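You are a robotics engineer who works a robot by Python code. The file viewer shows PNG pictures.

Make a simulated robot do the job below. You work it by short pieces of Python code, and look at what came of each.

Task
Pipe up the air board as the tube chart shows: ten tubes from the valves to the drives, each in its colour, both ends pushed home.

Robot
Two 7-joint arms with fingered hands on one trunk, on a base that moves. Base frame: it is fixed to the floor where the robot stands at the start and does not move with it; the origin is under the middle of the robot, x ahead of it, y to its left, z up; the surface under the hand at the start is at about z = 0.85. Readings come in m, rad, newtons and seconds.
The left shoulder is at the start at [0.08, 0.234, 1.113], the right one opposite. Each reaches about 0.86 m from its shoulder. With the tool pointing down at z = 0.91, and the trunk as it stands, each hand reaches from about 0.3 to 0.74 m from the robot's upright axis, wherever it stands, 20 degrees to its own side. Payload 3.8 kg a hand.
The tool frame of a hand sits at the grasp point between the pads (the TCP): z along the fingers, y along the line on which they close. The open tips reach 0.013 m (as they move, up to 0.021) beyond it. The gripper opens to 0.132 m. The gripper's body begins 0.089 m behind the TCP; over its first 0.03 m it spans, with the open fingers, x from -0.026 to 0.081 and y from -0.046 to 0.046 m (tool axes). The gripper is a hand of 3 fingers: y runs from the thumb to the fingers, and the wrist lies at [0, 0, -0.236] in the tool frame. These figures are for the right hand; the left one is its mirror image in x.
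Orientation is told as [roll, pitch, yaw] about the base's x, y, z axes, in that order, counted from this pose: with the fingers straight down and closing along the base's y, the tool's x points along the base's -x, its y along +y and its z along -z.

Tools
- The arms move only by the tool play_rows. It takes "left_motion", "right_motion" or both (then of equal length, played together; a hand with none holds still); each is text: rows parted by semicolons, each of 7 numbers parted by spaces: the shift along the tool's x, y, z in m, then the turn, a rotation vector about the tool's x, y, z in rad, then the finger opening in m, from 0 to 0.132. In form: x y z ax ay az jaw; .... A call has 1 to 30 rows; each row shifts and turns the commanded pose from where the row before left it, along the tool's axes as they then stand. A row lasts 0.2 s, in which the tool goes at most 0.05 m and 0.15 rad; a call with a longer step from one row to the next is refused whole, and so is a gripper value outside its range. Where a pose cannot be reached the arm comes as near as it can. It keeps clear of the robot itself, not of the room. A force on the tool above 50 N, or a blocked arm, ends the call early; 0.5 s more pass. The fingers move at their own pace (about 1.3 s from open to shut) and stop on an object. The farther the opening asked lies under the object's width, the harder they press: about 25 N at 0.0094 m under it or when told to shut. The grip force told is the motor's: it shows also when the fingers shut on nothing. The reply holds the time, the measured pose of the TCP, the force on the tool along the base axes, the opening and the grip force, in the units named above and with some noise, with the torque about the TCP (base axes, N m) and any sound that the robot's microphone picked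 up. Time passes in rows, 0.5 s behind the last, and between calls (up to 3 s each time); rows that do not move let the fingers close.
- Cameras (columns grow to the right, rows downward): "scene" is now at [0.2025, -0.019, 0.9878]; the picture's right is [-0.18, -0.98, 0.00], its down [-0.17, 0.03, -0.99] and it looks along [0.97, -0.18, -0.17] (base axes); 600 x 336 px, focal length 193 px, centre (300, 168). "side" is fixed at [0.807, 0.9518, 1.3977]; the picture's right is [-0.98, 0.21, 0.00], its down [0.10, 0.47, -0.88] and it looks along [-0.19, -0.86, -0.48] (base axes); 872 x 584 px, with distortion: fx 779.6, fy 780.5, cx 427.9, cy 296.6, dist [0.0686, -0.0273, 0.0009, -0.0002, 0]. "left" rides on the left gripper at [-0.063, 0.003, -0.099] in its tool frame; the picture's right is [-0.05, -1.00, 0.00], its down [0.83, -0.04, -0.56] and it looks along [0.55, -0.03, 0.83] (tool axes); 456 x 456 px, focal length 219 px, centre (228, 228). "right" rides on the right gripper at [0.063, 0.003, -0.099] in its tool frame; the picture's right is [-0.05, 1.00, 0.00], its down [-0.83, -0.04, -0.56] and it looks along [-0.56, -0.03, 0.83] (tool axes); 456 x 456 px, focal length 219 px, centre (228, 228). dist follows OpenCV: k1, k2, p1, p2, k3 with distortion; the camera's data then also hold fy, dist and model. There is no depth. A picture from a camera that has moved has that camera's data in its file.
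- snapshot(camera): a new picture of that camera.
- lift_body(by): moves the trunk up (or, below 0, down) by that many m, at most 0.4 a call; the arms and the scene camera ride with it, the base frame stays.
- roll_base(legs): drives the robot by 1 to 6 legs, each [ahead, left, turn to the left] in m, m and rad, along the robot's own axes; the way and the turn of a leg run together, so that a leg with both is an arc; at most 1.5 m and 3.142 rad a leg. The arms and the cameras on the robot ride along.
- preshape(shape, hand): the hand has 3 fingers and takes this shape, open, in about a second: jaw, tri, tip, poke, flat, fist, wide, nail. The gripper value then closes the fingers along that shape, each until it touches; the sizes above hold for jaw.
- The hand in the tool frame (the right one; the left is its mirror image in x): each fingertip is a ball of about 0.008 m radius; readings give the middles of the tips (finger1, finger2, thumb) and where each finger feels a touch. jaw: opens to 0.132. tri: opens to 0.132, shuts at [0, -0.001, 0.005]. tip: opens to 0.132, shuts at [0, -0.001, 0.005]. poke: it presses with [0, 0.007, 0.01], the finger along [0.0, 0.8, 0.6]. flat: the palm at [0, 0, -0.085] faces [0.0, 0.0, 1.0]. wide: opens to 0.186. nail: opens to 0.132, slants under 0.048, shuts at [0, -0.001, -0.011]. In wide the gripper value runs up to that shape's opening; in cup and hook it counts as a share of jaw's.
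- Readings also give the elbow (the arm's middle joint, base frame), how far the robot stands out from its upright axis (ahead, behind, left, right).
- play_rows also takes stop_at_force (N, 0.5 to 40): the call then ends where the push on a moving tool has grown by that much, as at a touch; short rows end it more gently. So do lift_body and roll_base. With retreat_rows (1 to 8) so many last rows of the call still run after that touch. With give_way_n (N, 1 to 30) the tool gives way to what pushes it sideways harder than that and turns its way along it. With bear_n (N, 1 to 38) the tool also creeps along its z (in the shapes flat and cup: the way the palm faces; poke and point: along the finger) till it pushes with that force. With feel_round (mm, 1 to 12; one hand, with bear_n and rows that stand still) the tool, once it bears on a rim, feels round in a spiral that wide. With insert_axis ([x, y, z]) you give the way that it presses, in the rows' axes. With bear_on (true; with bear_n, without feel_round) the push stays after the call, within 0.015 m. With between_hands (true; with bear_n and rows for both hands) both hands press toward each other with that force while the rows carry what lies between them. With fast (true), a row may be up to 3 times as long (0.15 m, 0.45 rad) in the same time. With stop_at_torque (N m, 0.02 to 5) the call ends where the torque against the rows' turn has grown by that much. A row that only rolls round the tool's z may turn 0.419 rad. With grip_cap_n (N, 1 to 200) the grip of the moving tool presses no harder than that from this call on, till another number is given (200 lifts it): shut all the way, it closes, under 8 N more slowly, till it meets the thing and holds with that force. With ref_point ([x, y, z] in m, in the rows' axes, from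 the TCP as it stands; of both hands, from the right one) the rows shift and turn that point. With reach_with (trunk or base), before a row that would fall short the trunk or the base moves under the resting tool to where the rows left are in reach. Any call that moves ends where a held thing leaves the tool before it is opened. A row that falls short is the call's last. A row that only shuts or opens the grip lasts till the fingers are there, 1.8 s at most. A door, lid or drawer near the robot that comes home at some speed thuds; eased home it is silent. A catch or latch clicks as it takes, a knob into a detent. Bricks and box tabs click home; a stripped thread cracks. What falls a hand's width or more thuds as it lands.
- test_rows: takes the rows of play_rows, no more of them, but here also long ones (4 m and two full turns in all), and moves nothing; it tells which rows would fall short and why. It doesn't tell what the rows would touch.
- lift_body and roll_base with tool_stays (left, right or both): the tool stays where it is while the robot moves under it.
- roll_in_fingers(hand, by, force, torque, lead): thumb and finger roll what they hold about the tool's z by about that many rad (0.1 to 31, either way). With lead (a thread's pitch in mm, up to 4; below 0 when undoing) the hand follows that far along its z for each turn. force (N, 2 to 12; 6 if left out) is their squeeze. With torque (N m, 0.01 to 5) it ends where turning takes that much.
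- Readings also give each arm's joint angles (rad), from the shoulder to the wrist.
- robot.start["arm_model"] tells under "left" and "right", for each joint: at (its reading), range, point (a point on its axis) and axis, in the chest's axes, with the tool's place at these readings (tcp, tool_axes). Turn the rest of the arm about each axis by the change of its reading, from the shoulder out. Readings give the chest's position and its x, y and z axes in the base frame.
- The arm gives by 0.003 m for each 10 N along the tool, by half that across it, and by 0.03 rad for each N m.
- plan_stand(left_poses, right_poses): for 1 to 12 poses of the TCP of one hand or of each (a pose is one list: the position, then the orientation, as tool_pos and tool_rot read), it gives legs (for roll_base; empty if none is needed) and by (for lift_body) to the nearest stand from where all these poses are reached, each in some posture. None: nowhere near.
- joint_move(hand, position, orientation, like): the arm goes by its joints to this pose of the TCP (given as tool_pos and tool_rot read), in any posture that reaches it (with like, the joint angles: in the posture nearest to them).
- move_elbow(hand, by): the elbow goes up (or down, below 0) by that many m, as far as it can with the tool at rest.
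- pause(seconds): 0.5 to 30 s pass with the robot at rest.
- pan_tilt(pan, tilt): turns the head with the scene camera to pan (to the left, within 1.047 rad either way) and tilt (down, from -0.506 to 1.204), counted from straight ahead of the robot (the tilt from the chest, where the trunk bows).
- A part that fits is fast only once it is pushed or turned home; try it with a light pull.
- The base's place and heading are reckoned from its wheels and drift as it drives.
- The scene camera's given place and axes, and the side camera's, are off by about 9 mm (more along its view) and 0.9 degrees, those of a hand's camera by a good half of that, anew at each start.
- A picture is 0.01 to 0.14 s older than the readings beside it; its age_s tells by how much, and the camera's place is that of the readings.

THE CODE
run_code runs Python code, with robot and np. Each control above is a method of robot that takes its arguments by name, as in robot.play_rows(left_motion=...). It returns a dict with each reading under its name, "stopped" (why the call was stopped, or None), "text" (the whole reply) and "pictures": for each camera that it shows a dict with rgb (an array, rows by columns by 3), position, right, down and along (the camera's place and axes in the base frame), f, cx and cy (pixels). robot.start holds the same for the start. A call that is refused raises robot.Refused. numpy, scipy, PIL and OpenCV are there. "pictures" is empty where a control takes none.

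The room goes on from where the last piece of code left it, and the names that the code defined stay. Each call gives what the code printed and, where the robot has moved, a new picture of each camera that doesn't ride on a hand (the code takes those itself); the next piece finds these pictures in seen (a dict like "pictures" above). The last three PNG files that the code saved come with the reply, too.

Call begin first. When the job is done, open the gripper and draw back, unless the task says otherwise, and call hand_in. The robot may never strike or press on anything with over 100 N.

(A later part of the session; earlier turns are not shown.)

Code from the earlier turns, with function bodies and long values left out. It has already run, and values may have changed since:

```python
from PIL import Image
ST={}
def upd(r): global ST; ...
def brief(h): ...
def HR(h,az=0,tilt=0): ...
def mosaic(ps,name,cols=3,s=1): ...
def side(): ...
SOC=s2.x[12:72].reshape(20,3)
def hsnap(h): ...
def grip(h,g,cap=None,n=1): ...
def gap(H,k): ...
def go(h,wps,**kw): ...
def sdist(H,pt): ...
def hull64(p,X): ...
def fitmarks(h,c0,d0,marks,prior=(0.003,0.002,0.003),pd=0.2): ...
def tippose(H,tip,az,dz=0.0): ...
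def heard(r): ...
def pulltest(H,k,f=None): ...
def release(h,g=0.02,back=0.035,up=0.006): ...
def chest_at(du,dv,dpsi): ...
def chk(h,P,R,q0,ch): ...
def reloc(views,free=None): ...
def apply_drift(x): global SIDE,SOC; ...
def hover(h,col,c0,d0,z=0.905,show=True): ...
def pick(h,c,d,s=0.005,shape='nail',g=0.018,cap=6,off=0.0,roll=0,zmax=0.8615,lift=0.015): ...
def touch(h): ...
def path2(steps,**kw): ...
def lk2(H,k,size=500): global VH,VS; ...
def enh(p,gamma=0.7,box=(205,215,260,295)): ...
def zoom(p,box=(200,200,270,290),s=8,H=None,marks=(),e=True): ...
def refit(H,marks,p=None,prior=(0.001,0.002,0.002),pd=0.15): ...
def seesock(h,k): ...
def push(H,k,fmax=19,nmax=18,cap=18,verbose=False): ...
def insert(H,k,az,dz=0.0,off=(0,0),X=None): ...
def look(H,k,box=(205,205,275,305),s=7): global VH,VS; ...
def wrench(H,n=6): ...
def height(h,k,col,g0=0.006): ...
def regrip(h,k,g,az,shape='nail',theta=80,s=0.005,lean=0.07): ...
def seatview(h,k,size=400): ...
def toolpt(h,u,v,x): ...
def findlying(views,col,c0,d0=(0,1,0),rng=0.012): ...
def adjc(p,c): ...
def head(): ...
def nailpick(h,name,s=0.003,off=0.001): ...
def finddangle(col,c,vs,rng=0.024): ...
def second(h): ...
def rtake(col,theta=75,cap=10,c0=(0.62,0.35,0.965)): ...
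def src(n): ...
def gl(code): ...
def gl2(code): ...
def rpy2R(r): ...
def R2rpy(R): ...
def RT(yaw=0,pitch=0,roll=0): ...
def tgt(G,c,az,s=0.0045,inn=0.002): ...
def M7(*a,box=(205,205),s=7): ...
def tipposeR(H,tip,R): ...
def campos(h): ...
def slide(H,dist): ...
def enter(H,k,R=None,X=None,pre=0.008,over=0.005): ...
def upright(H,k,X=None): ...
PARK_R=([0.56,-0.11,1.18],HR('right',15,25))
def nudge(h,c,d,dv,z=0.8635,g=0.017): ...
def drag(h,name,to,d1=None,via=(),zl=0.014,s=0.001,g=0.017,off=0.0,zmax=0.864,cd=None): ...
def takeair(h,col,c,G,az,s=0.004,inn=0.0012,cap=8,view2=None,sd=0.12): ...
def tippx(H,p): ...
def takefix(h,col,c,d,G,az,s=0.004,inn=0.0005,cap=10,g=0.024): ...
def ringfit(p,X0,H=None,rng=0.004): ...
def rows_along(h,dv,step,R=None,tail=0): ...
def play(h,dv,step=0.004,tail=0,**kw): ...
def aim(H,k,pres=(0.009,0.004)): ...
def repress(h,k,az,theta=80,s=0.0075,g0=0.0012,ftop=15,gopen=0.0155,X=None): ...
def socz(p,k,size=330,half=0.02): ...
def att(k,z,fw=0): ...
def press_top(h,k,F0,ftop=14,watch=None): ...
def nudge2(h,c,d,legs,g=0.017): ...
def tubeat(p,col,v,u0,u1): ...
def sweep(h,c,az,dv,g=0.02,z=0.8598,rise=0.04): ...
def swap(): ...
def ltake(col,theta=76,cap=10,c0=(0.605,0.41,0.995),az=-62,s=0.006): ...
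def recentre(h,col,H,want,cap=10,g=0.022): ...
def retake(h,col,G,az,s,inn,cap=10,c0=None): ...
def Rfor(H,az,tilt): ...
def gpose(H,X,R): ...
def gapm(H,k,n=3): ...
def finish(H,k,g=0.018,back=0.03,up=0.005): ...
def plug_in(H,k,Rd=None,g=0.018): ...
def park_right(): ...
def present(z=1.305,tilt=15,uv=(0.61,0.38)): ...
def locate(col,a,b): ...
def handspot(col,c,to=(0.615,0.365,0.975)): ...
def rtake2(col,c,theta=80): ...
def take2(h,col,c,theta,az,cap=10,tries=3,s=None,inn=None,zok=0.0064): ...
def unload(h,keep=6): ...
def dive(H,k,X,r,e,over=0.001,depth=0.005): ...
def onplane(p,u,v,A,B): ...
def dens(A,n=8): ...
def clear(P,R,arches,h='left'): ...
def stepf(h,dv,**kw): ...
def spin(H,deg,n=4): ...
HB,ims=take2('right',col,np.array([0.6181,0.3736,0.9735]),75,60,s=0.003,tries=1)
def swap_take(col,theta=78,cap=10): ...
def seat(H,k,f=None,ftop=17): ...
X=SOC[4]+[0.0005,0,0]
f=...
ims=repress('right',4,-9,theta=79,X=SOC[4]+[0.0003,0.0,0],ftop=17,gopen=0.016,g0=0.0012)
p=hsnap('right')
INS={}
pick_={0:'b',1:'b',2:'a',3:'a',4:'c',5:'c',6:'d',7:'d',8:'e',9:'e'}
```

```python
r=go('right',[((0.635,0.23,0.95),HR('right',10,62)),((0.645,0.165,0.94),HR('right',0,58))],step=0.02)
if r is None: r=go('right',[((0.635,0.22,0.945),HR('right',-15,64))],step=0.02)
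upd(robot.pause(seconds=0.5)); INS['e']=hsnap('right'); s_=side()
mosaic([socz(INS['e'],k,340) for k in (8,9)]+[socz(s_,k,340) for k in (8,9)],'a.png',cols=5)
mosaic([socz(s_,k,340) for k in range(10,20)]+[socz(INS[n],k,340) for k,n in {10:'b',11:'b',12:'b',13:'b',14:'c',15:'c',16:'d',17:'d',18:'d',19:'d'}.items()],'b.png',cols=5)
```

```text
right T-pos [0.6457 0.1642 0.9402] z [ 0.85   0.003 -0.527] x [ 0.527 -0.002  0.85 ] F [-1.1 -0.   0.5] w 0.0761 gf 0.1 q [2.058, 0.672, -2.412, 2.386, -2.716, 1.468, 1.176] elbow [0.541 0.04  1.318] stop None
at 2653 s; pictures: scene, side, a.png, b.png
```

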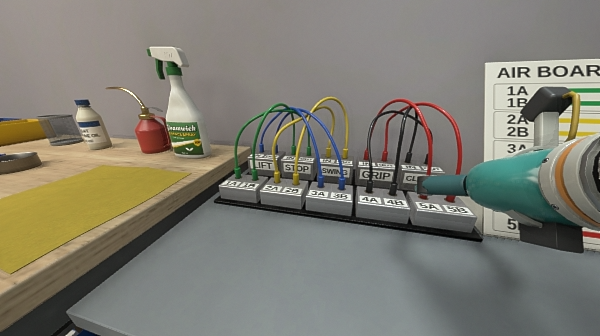

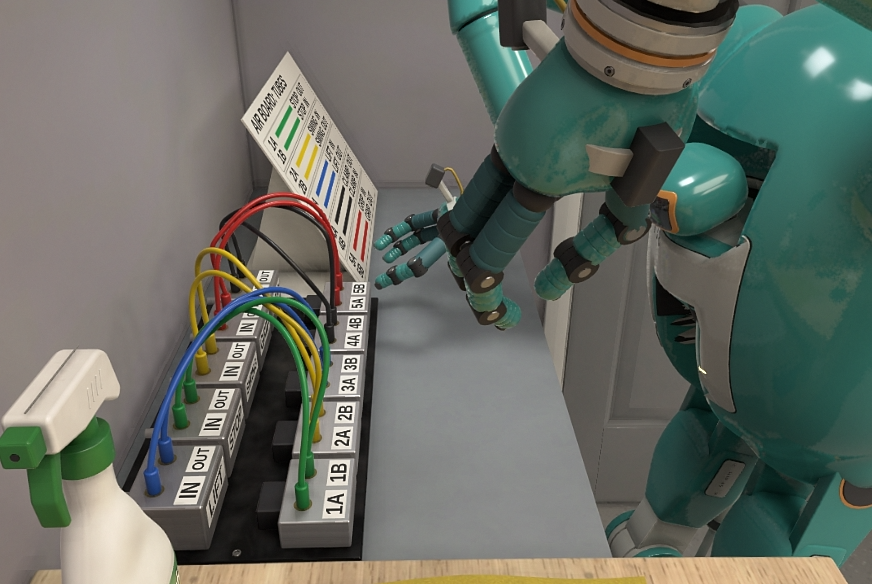

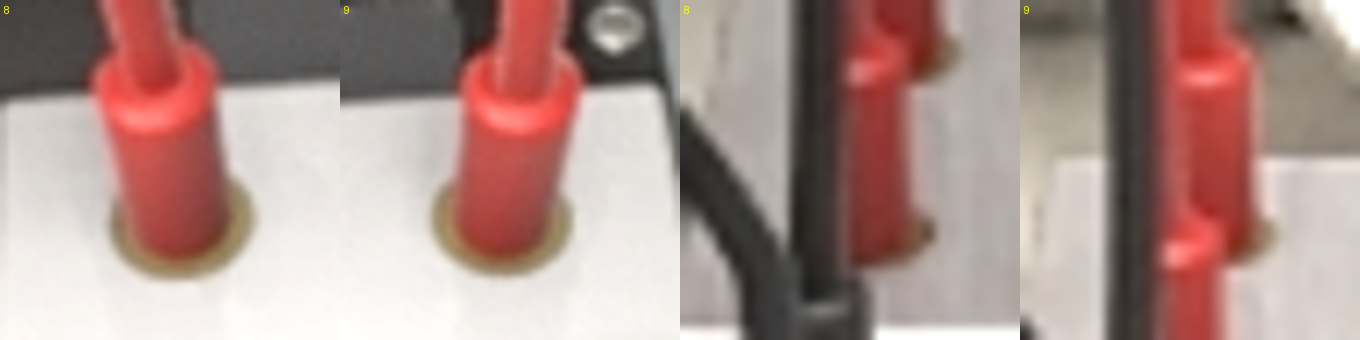

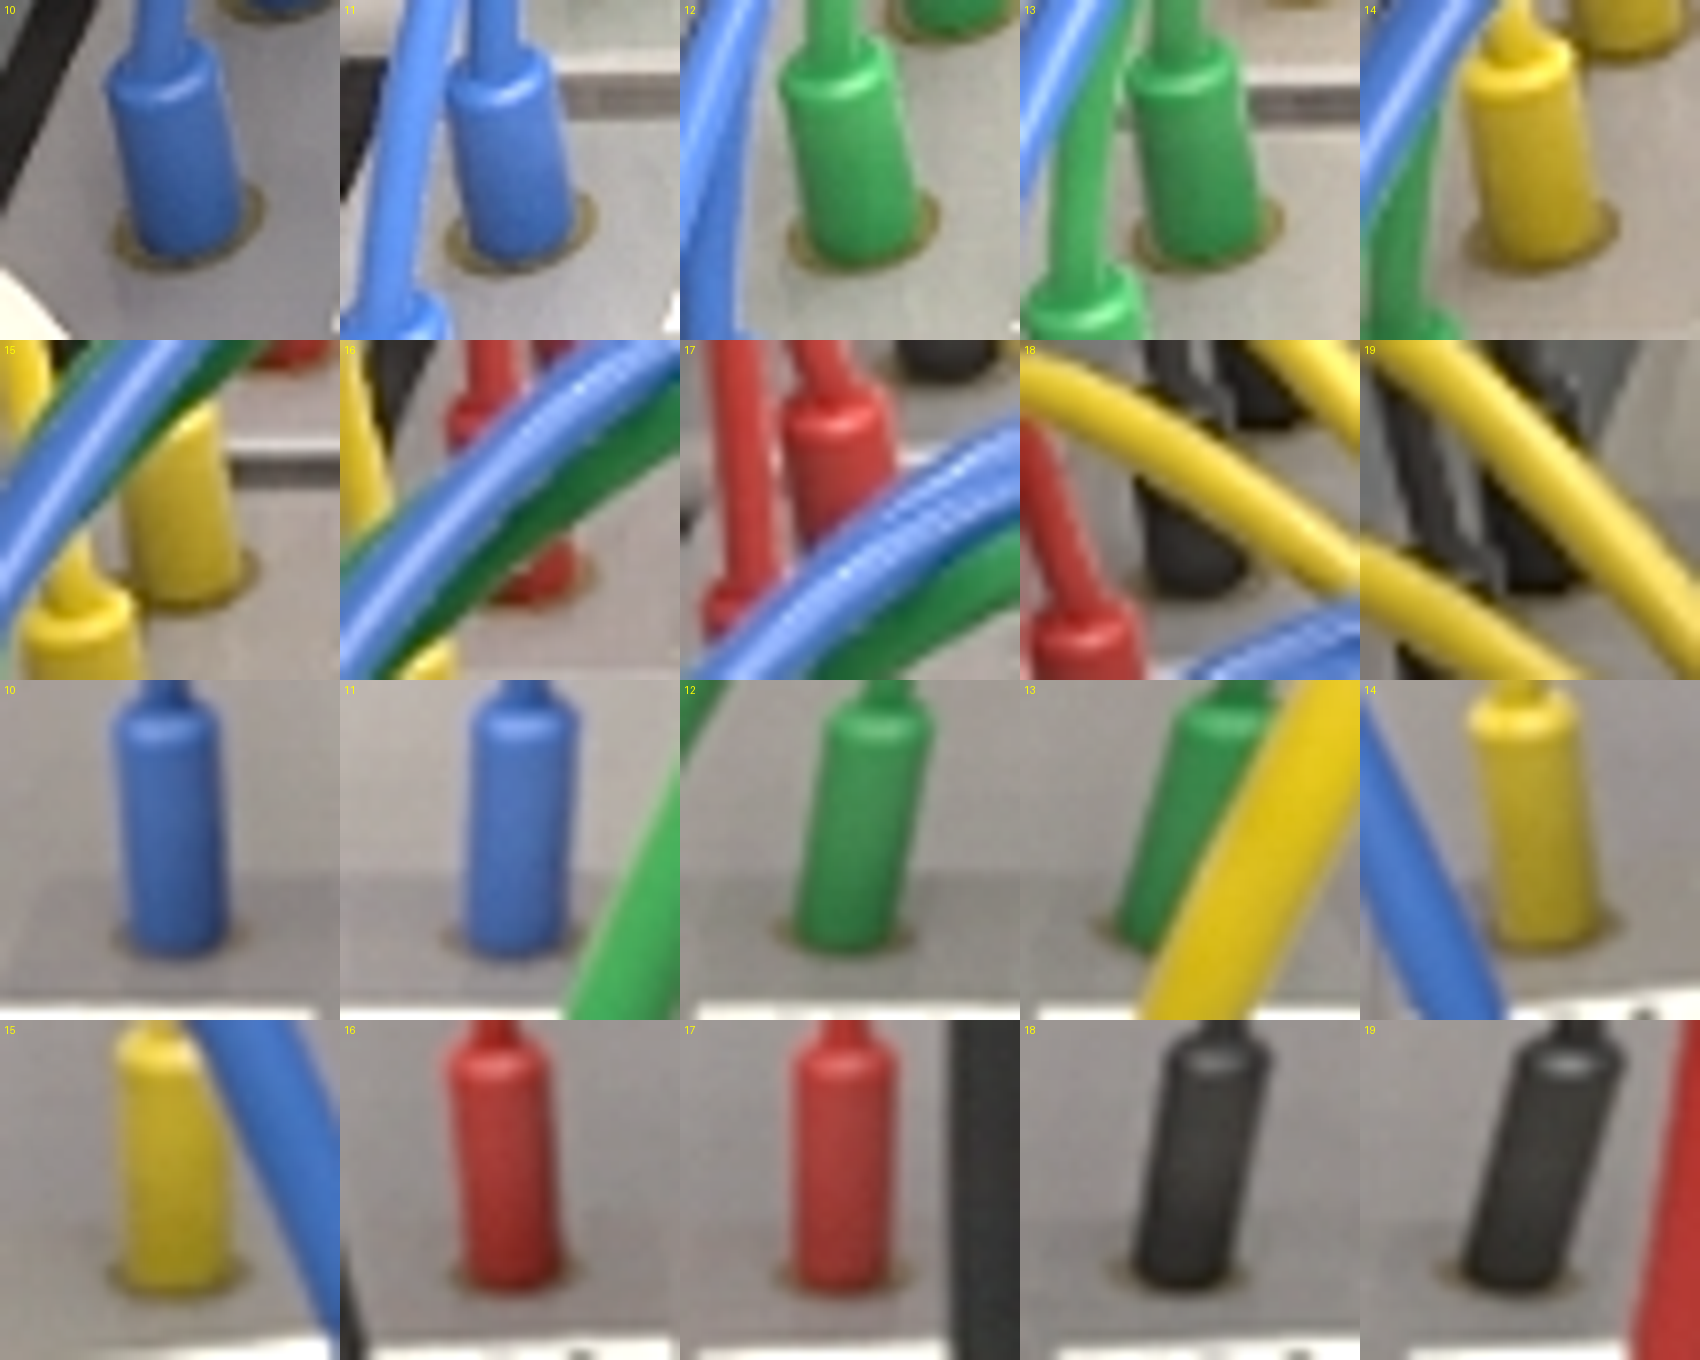

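```python
r=go('right',[((0.635,0.24,0.95),HR('right',5,64)),((0.64,0.33,0.935),HR('right',-8,74)),((0.66,0.358,0.922),HR('right',-8,77))],step=0.02)
def avg(h,n=4):
    ps=[hsnap(h) for i in range(n)]; q=dict(ps[0]); q['rgb']=np.mean([x['rgb'] for x in ps],0).astype(np.uint8); return q
upd(robot.pause(seconds=1)); seq=[avg('right')]; sd=[side()]; hs=[]
for i in range(3):
    upd(robot.pause(seconds=30)); hs+=heard(ST); seq.append(avg('right')); sd.append(side())
print(hs)
mosaic([socz(q,k,340,0.016) for k in (4,5) for q in seq]+[socz(q,k,340,0.016) for k in (10,11) for q in sd],'a.png',cols=4)
```

```text
right T-pos [0.659  0.3583 0.921 ] z [ 0.963 -0.142 -0.228] x [ 0.226 -0.032  0.974] F [-1.2  0.  -0.5] w 0.0761 gf 0.1 q [1.915, 0.012, -2.171, 1.646, -2.347, 1.747, 1.098] elbow [0.498 0.227 1.211] stop None
[]
at 2747 s; pictures: scene, side, a.png
```

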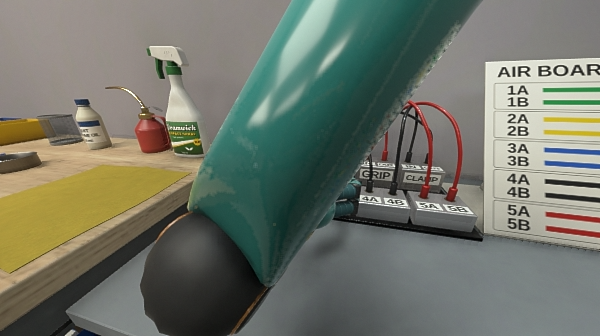

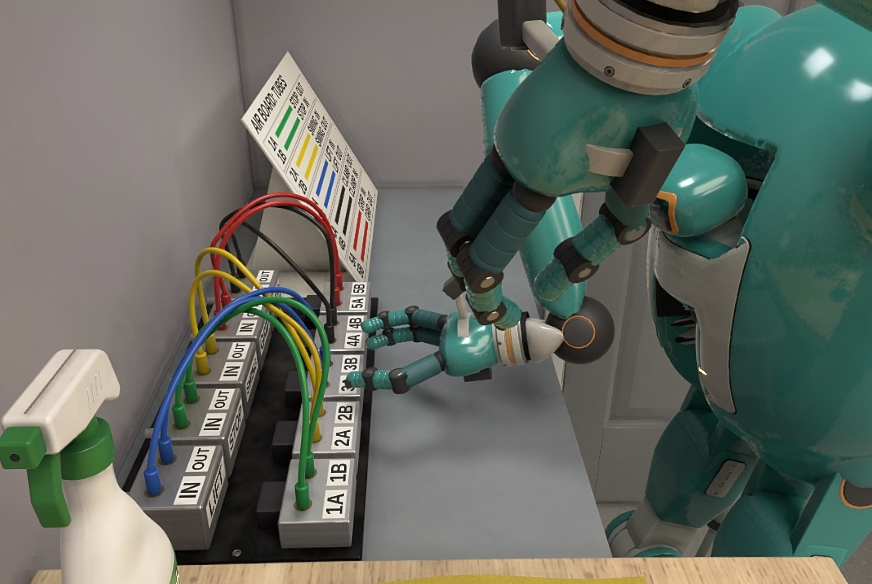

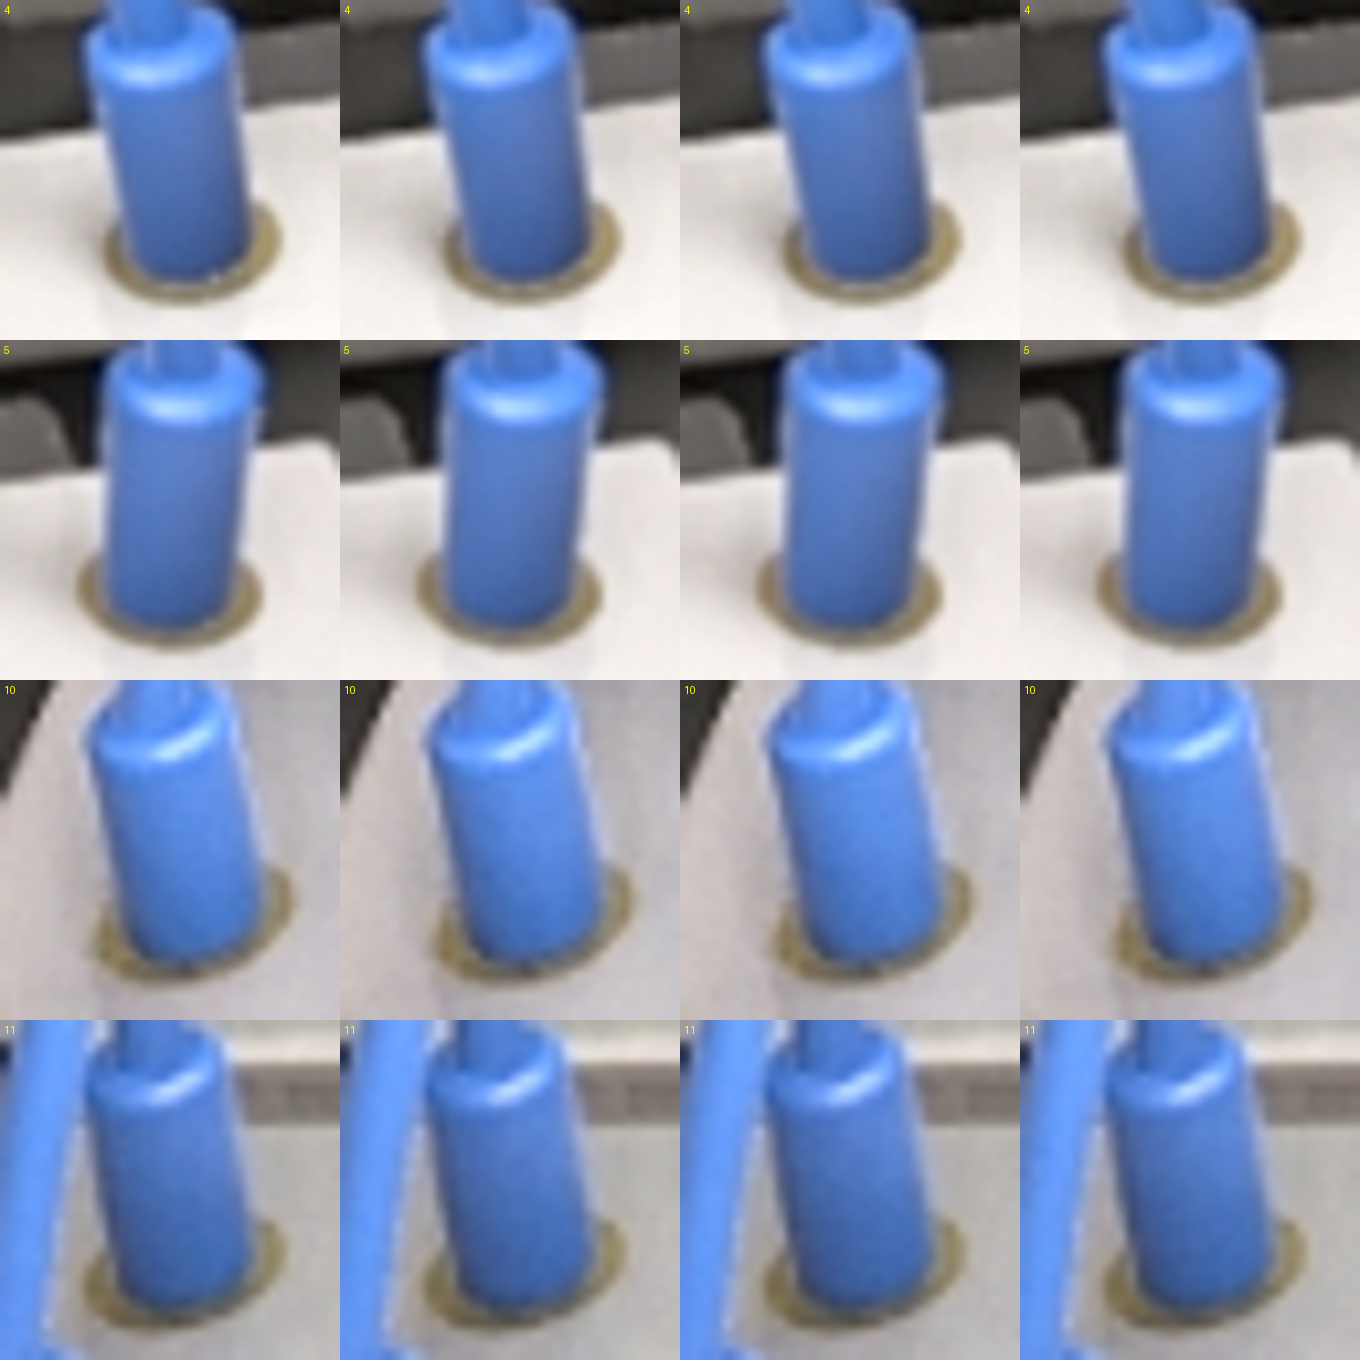

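```python
r=go('right',[((0.655,0.378,0.922),HR('right',-9,78))],step=0.01); grip('right',0.017,200,6)
ims=repress('right',4,-9,theta=80,X=SOC[4]+[-0.0004,0.0,0],ftop=21,gopen=0.016,g0=0.0004)
r=go('right',[((0.655,0.37,0.922),HR('right',-8,77))],step=0.01); grip('right',0.075,200,6)
r=go('right',[((0.66,0.358,0.922),HR('right',-8,77))],step=0.01); upd(robot.pause(seconds=8)); q=avg('right')
mosaic(ims[:2]+[socz(seq[-1],4,420,0.016),socz(q,4,420,0.016),socz(q,5,420,0.016)],'a.png',cols=3)
```

```text
right T-pos [0.6551 0.3793 0.9227] z [ 0.966 -0.152 -0.207] x [ 0.205 -0.033  0.978] F [ 0.2  0.1 -0.1] w 0.0761 gf 0.0 q [1.908, -0.045, -2.154, 1.559, -2.33, 1.761, 1.063] elbow [0.484 0.241 1.208] stop None
  grip right w 0.0168 gf 0.1 touch None tips [[0.0118, 0.0164, 0.0055], [-0.0122, 0.0154, 0.0048], [-0.0001, -0.017, 0.0044]]
right T-pos [0.6871 0.3731 0.9149] z [ 0.973 -0.157 -0.171] x [ 0.17  -0.022  0.985] F [ 0.   0.  -0.4] w 0.0168 gf 0.1 q [1.871, -0.042, -2.217, 1.471, -2.375, 1.707, 1.042] elbow [0.491 0.234 1.196] stop None
[] [ 0.0017 -0.0006  0.0003] tips z [0.9214 0.8979 0.91  ]
  grip right w 0.0067 gf 6.0 touch [None, [-0.0113, 0.0049, 0.0059], [0.0, -0.0069, 0.005]] tips [[0.011, 0.0078, 0.0052], [-0.0122, 0.0107, 0.0047], [-0.0001, -0.0141, 0.0045]]
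  seat -0.0:4 0.4:10 0.0:14 -0.8:17 -0.4:21 [[0.0043, 0.0043, 0.0052], [-0.011, 0.0059, 0.0067], [-0.0004, -0.0055, 0.0057]] 19.4
tips z [0.9215 0.8969 0.9092]
  unloaded to [0.2 1.  8.5]
right T-pos [0.6736 0.3741 0.9145] z [ 0.973 -0.157 -0.172] x [ 0.169 -0.028  0.985] F [ 0.4 -0.3 -1. ] w 0.0169 gf 0.0 q [1.871, -0.054, -2.201, 1.494, -2.367, 1.742, 1.058] elbow [0.488 0.239 1.196] stop None
right T-pos [0.6531 0.3698 0.9226] z [ 0.966 -0.132 -0.223] x [ 0.221 -0.03   0.975] F [-0.3 -0.5  0.4] w 0.0169 gf 0.0 q [1.913, -0.014, -2.157, 1.62, -2.347, 1.756, 1.082] elbow [0.491 0.232 1.213] stop None
  grip right w 0.0743 gf 0.0 touch None tips [[0.0118, 0.0453, 0.0052], [-0.0124, 0.045, 0.0057], [0.0004, -0.0453, 0.004]]
right T-pos [0.6596 0.3571 0.9214] z [ 0.964 -0.131 -0.233] x [ 0.23  -0.037  0.973] F [-0.4  0.3 -0.4] w 0.0743 gf 0.1 q [1.913, 0.021, -2.168, 1.655, -2.361, 1.744, 1.1] elbow [0.497 0.223 1.22 ] stop None
at 2778 s; pictures: scene, side, a.png
```

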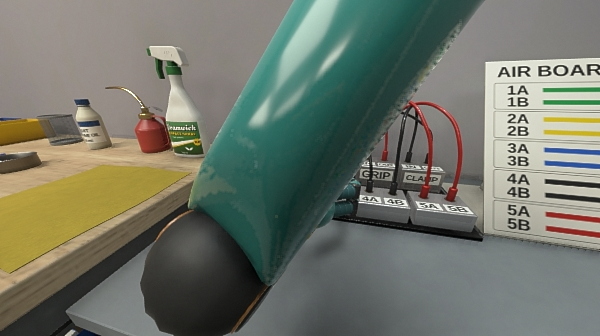

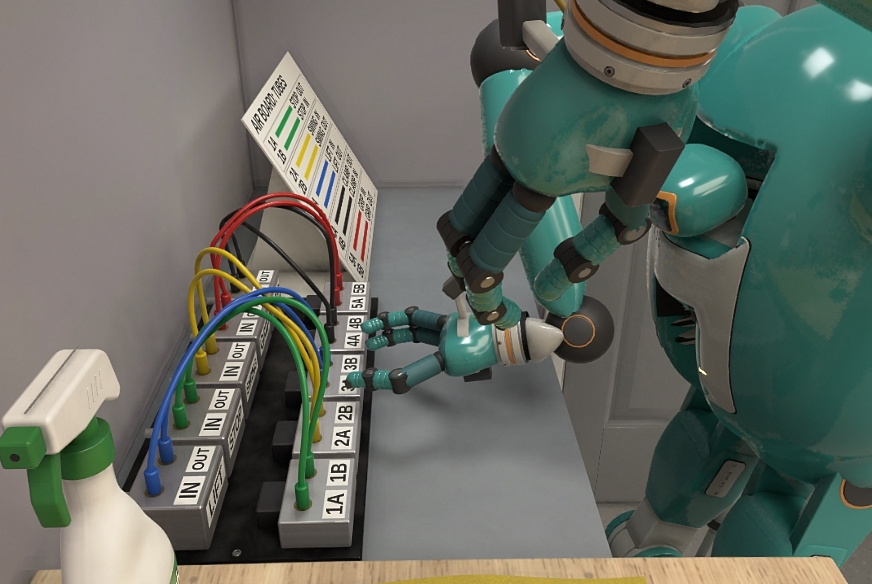

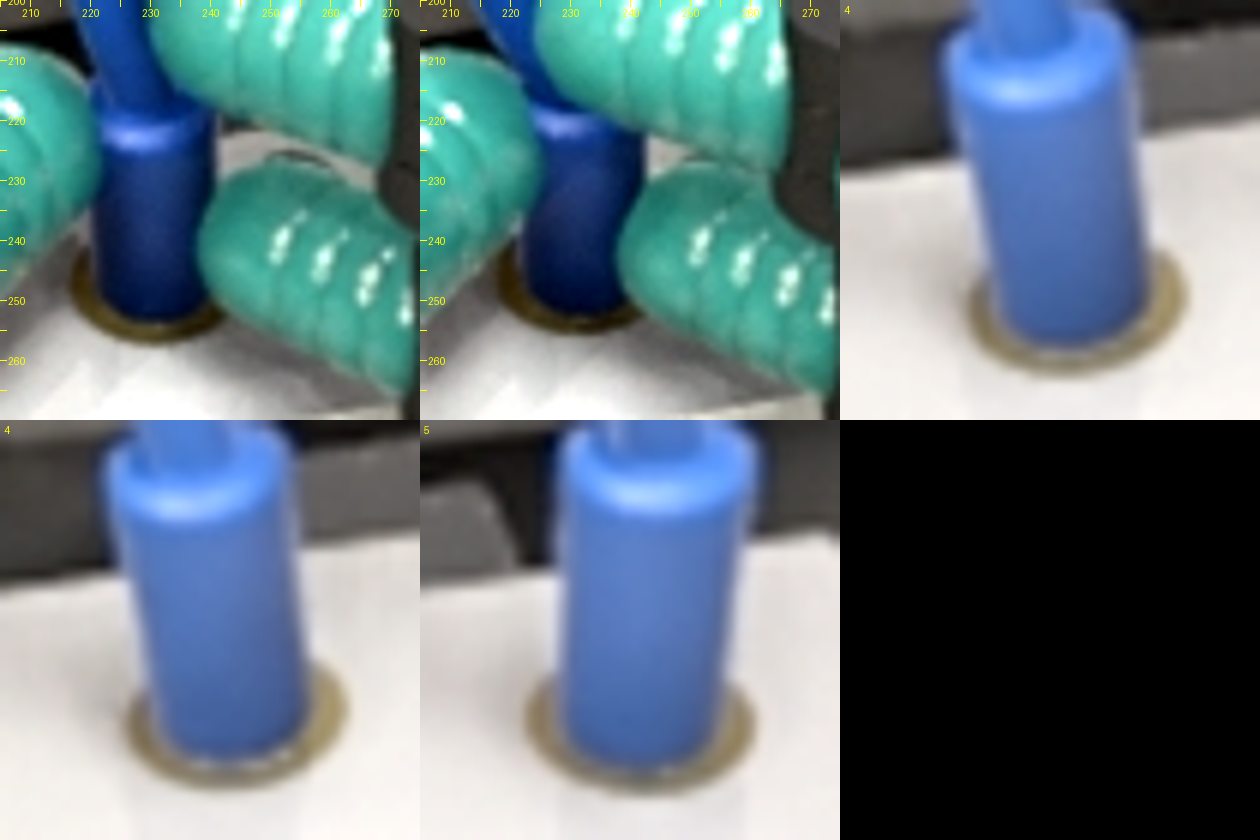

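```python
r=go('right',[((0.625,0.35,0.96),HR('right',-5,68)),((0.61,0.35,1.06),HR('right',-3,45)),((0.66,0.35,1.16),HR('right',0,35))],step=0.025)
grip('right',0.125,200,6); upd(robot.pause(seconds=0.6)); top=avg('right',3)
grip('right',0.06,200,5)
r=go('right',[((0.60,0.15,1.16),HR('right',8,24)),PARK_R])
pt=ST['head pan, tilt']; r=upd(robot.pan_tilt(pan=-0.55,tilt=0.35)); ch=robot.snapshot(camera='scene')['pictures']['scene']['rgb']; r=upd(robot.pan_tilt(pan=pt[0],tilt=pt[1]))
Image.fromarray(top['rgb']).crop((0,20,456,330)).resize((1368,930),Image.LANCZOS).save('a.png')
Image.fromarray(ch).resize((1500,840),Image.LANCZOS).save('b.png')
```

```text
right T-pos [0.6601 0.3534 1.1611] z [ 0.574 -0.007 -0.819] x [ 0.819 -0.     0.574] F [-0.2  0.1  0.5] w 0.0743 gf 0.1 q [2.241, 0.681, -1.583, 1.695, -1.597, 1.443, 0.103] elbow [0.503 0.059 1.389] stop None
  grip right w 0.1252 gf 0.1 touch None tips [[0.0126, 0.0714, 0.0049], [-0.0127, 0.0712, 0.005], [0.0007, -0.0712, 0.004]]
  grip right w 0.06 gf 0.1 touch None tips [[0.0116, 0.0379, 0.0051], [-0.0118, 0.0386, 0.0055], [0.0, -0.0391, 0.0037]]
right T-pos [ 0.5609 -0.1136  1.1776] z [ 0.405  0.118 -0.907] x [0.876 0.235 0.421] F [ 0.3 -0.  -0.2] w 0.06 gf 0.0 q [2.183, 2.22, -1.541, 2.162, -1.265, 1.555, -1.22] elbow [ 0.235 -0.279  1.264] stop None
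at 2793 s; pictures: scene, side, a.png, b.png
```

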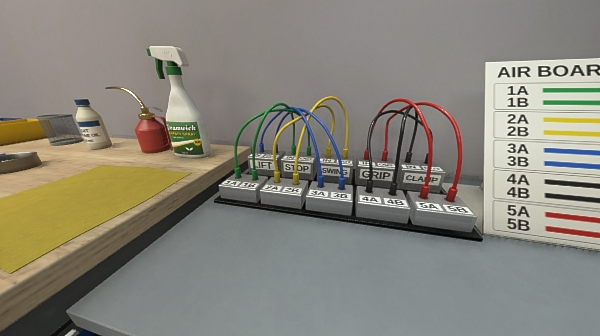

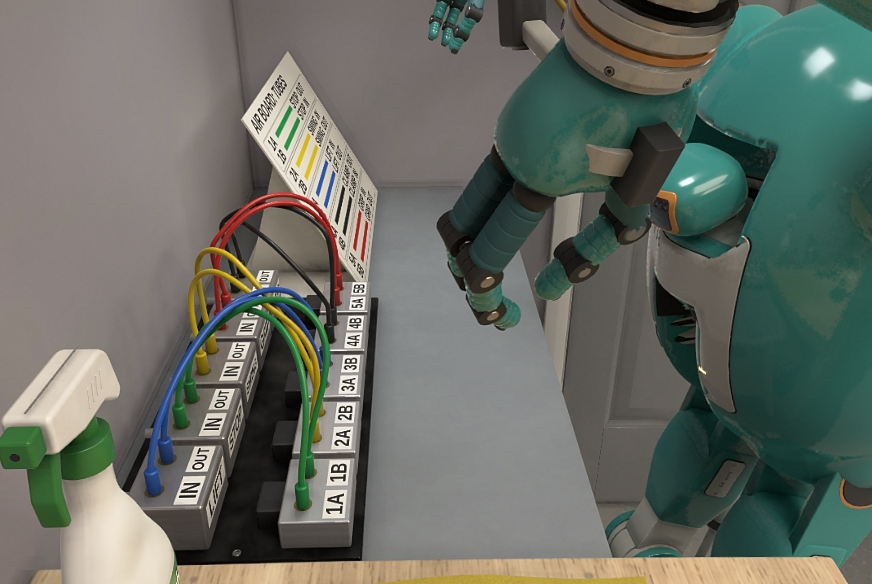

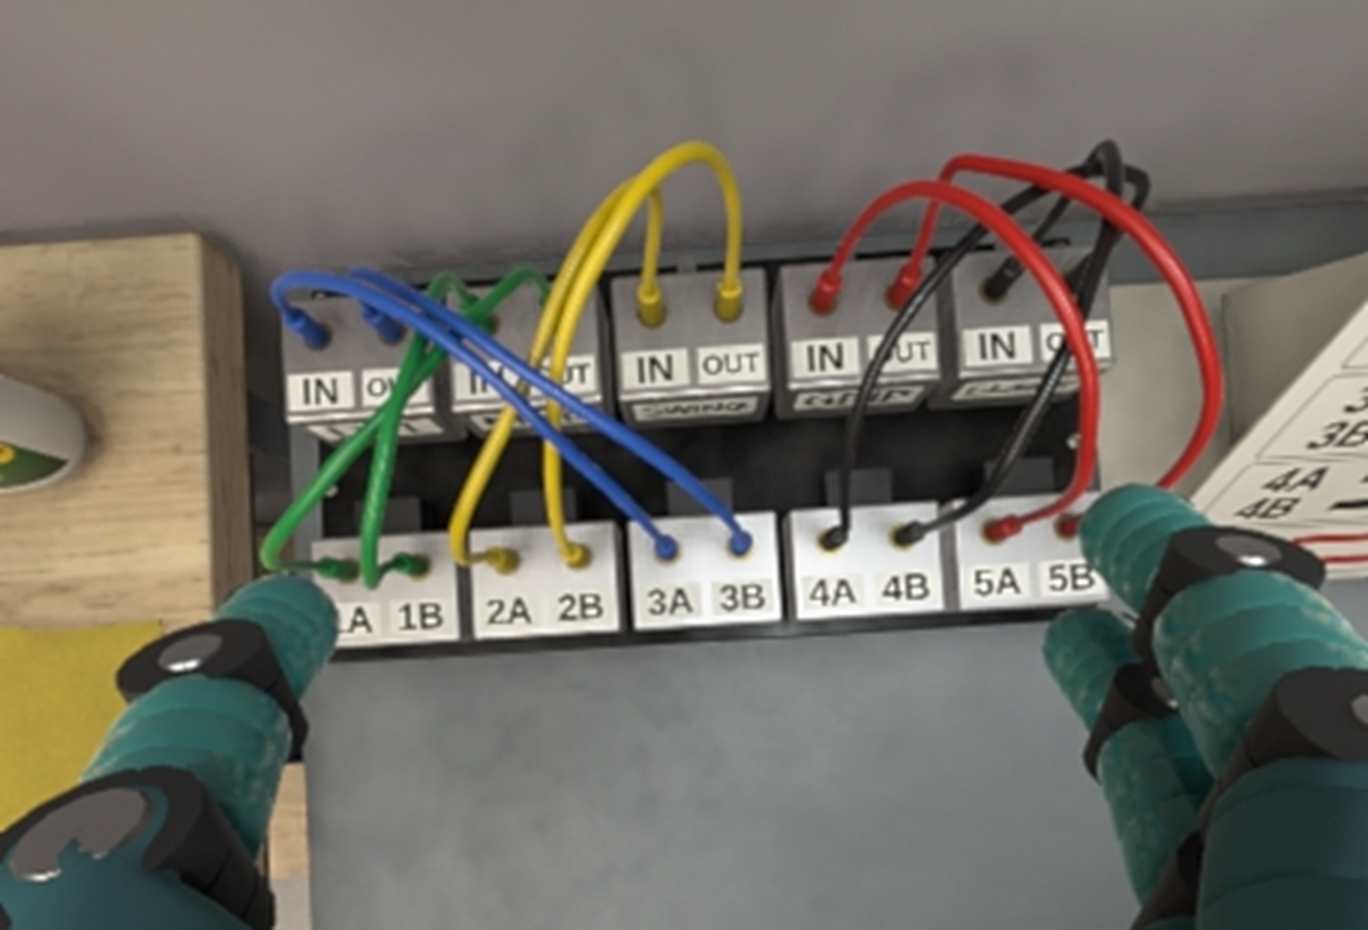

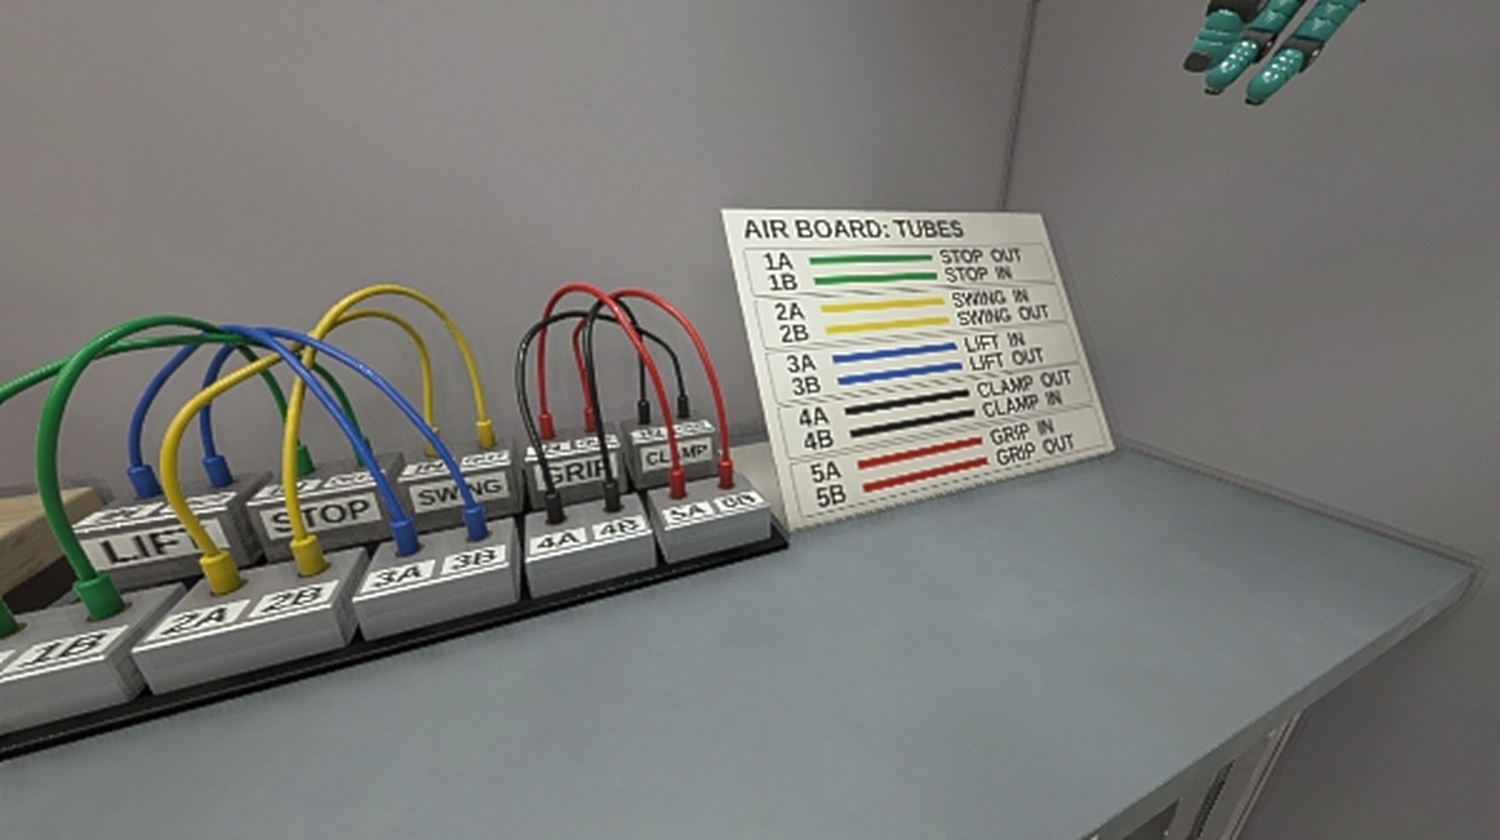

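```python
grip('left',0.09,200,6); grip('right',0.09,200,5); upd(robot.pause(seconds=3)); print(heard(ST),brief('left'),brief('right'),touch('left'),touch('right'))
```

```text
grip left w 0.0874 gf 0.1 touch None tips [[-0.0116, 0.0516, 0.0059], [0.0122, 0.0531, 0.0057], [-0.0002, -0.0539, 0.0042]]
  grip right w 0.0864 gf 0.1 touch None tips [[0.0123, 0.0522, 0.0057], [-0.012, 0.0534, 0.0053], [0.0003, -0.054, 0.0044]]
[] left T-pos [0.5409 0.7194 1.2023] z [ 0.176 -0.379 -0.909] x [-0.381  0.825 -0.418] F [ 0.5 -0.4  0.6] w 0.0874 gf 0.1 q [1.552, 1.515, -0.909, 1.356, -1.035, 1.787, -2.508] elbow [0.233 0.798 1.284] stop None right T-pos [ 0.5613 -0.1132  1.1779] z [ 0.405  0.115 -0.907] x [0.877 0.234 0.421] F [-0.6  0.2  0.4] w 0.0864 gf 0.1 q [2.183, 2.218, -1.539, 2.162, -1.267, 1.557, -1.216] elbow [ 0.233 -0.277  1.268] stop None None None
at 2800 s; pictures: scene, side
```

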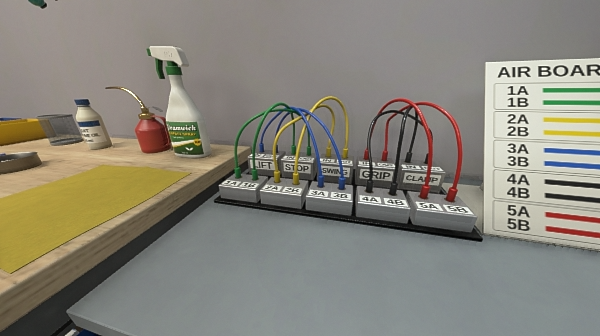

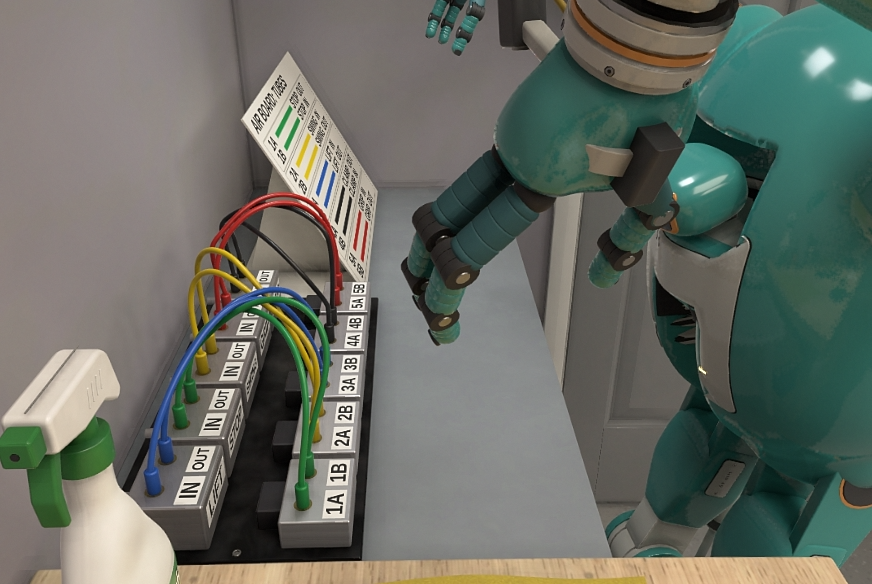

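Request:
hand_in()

```text
Handed in.
```

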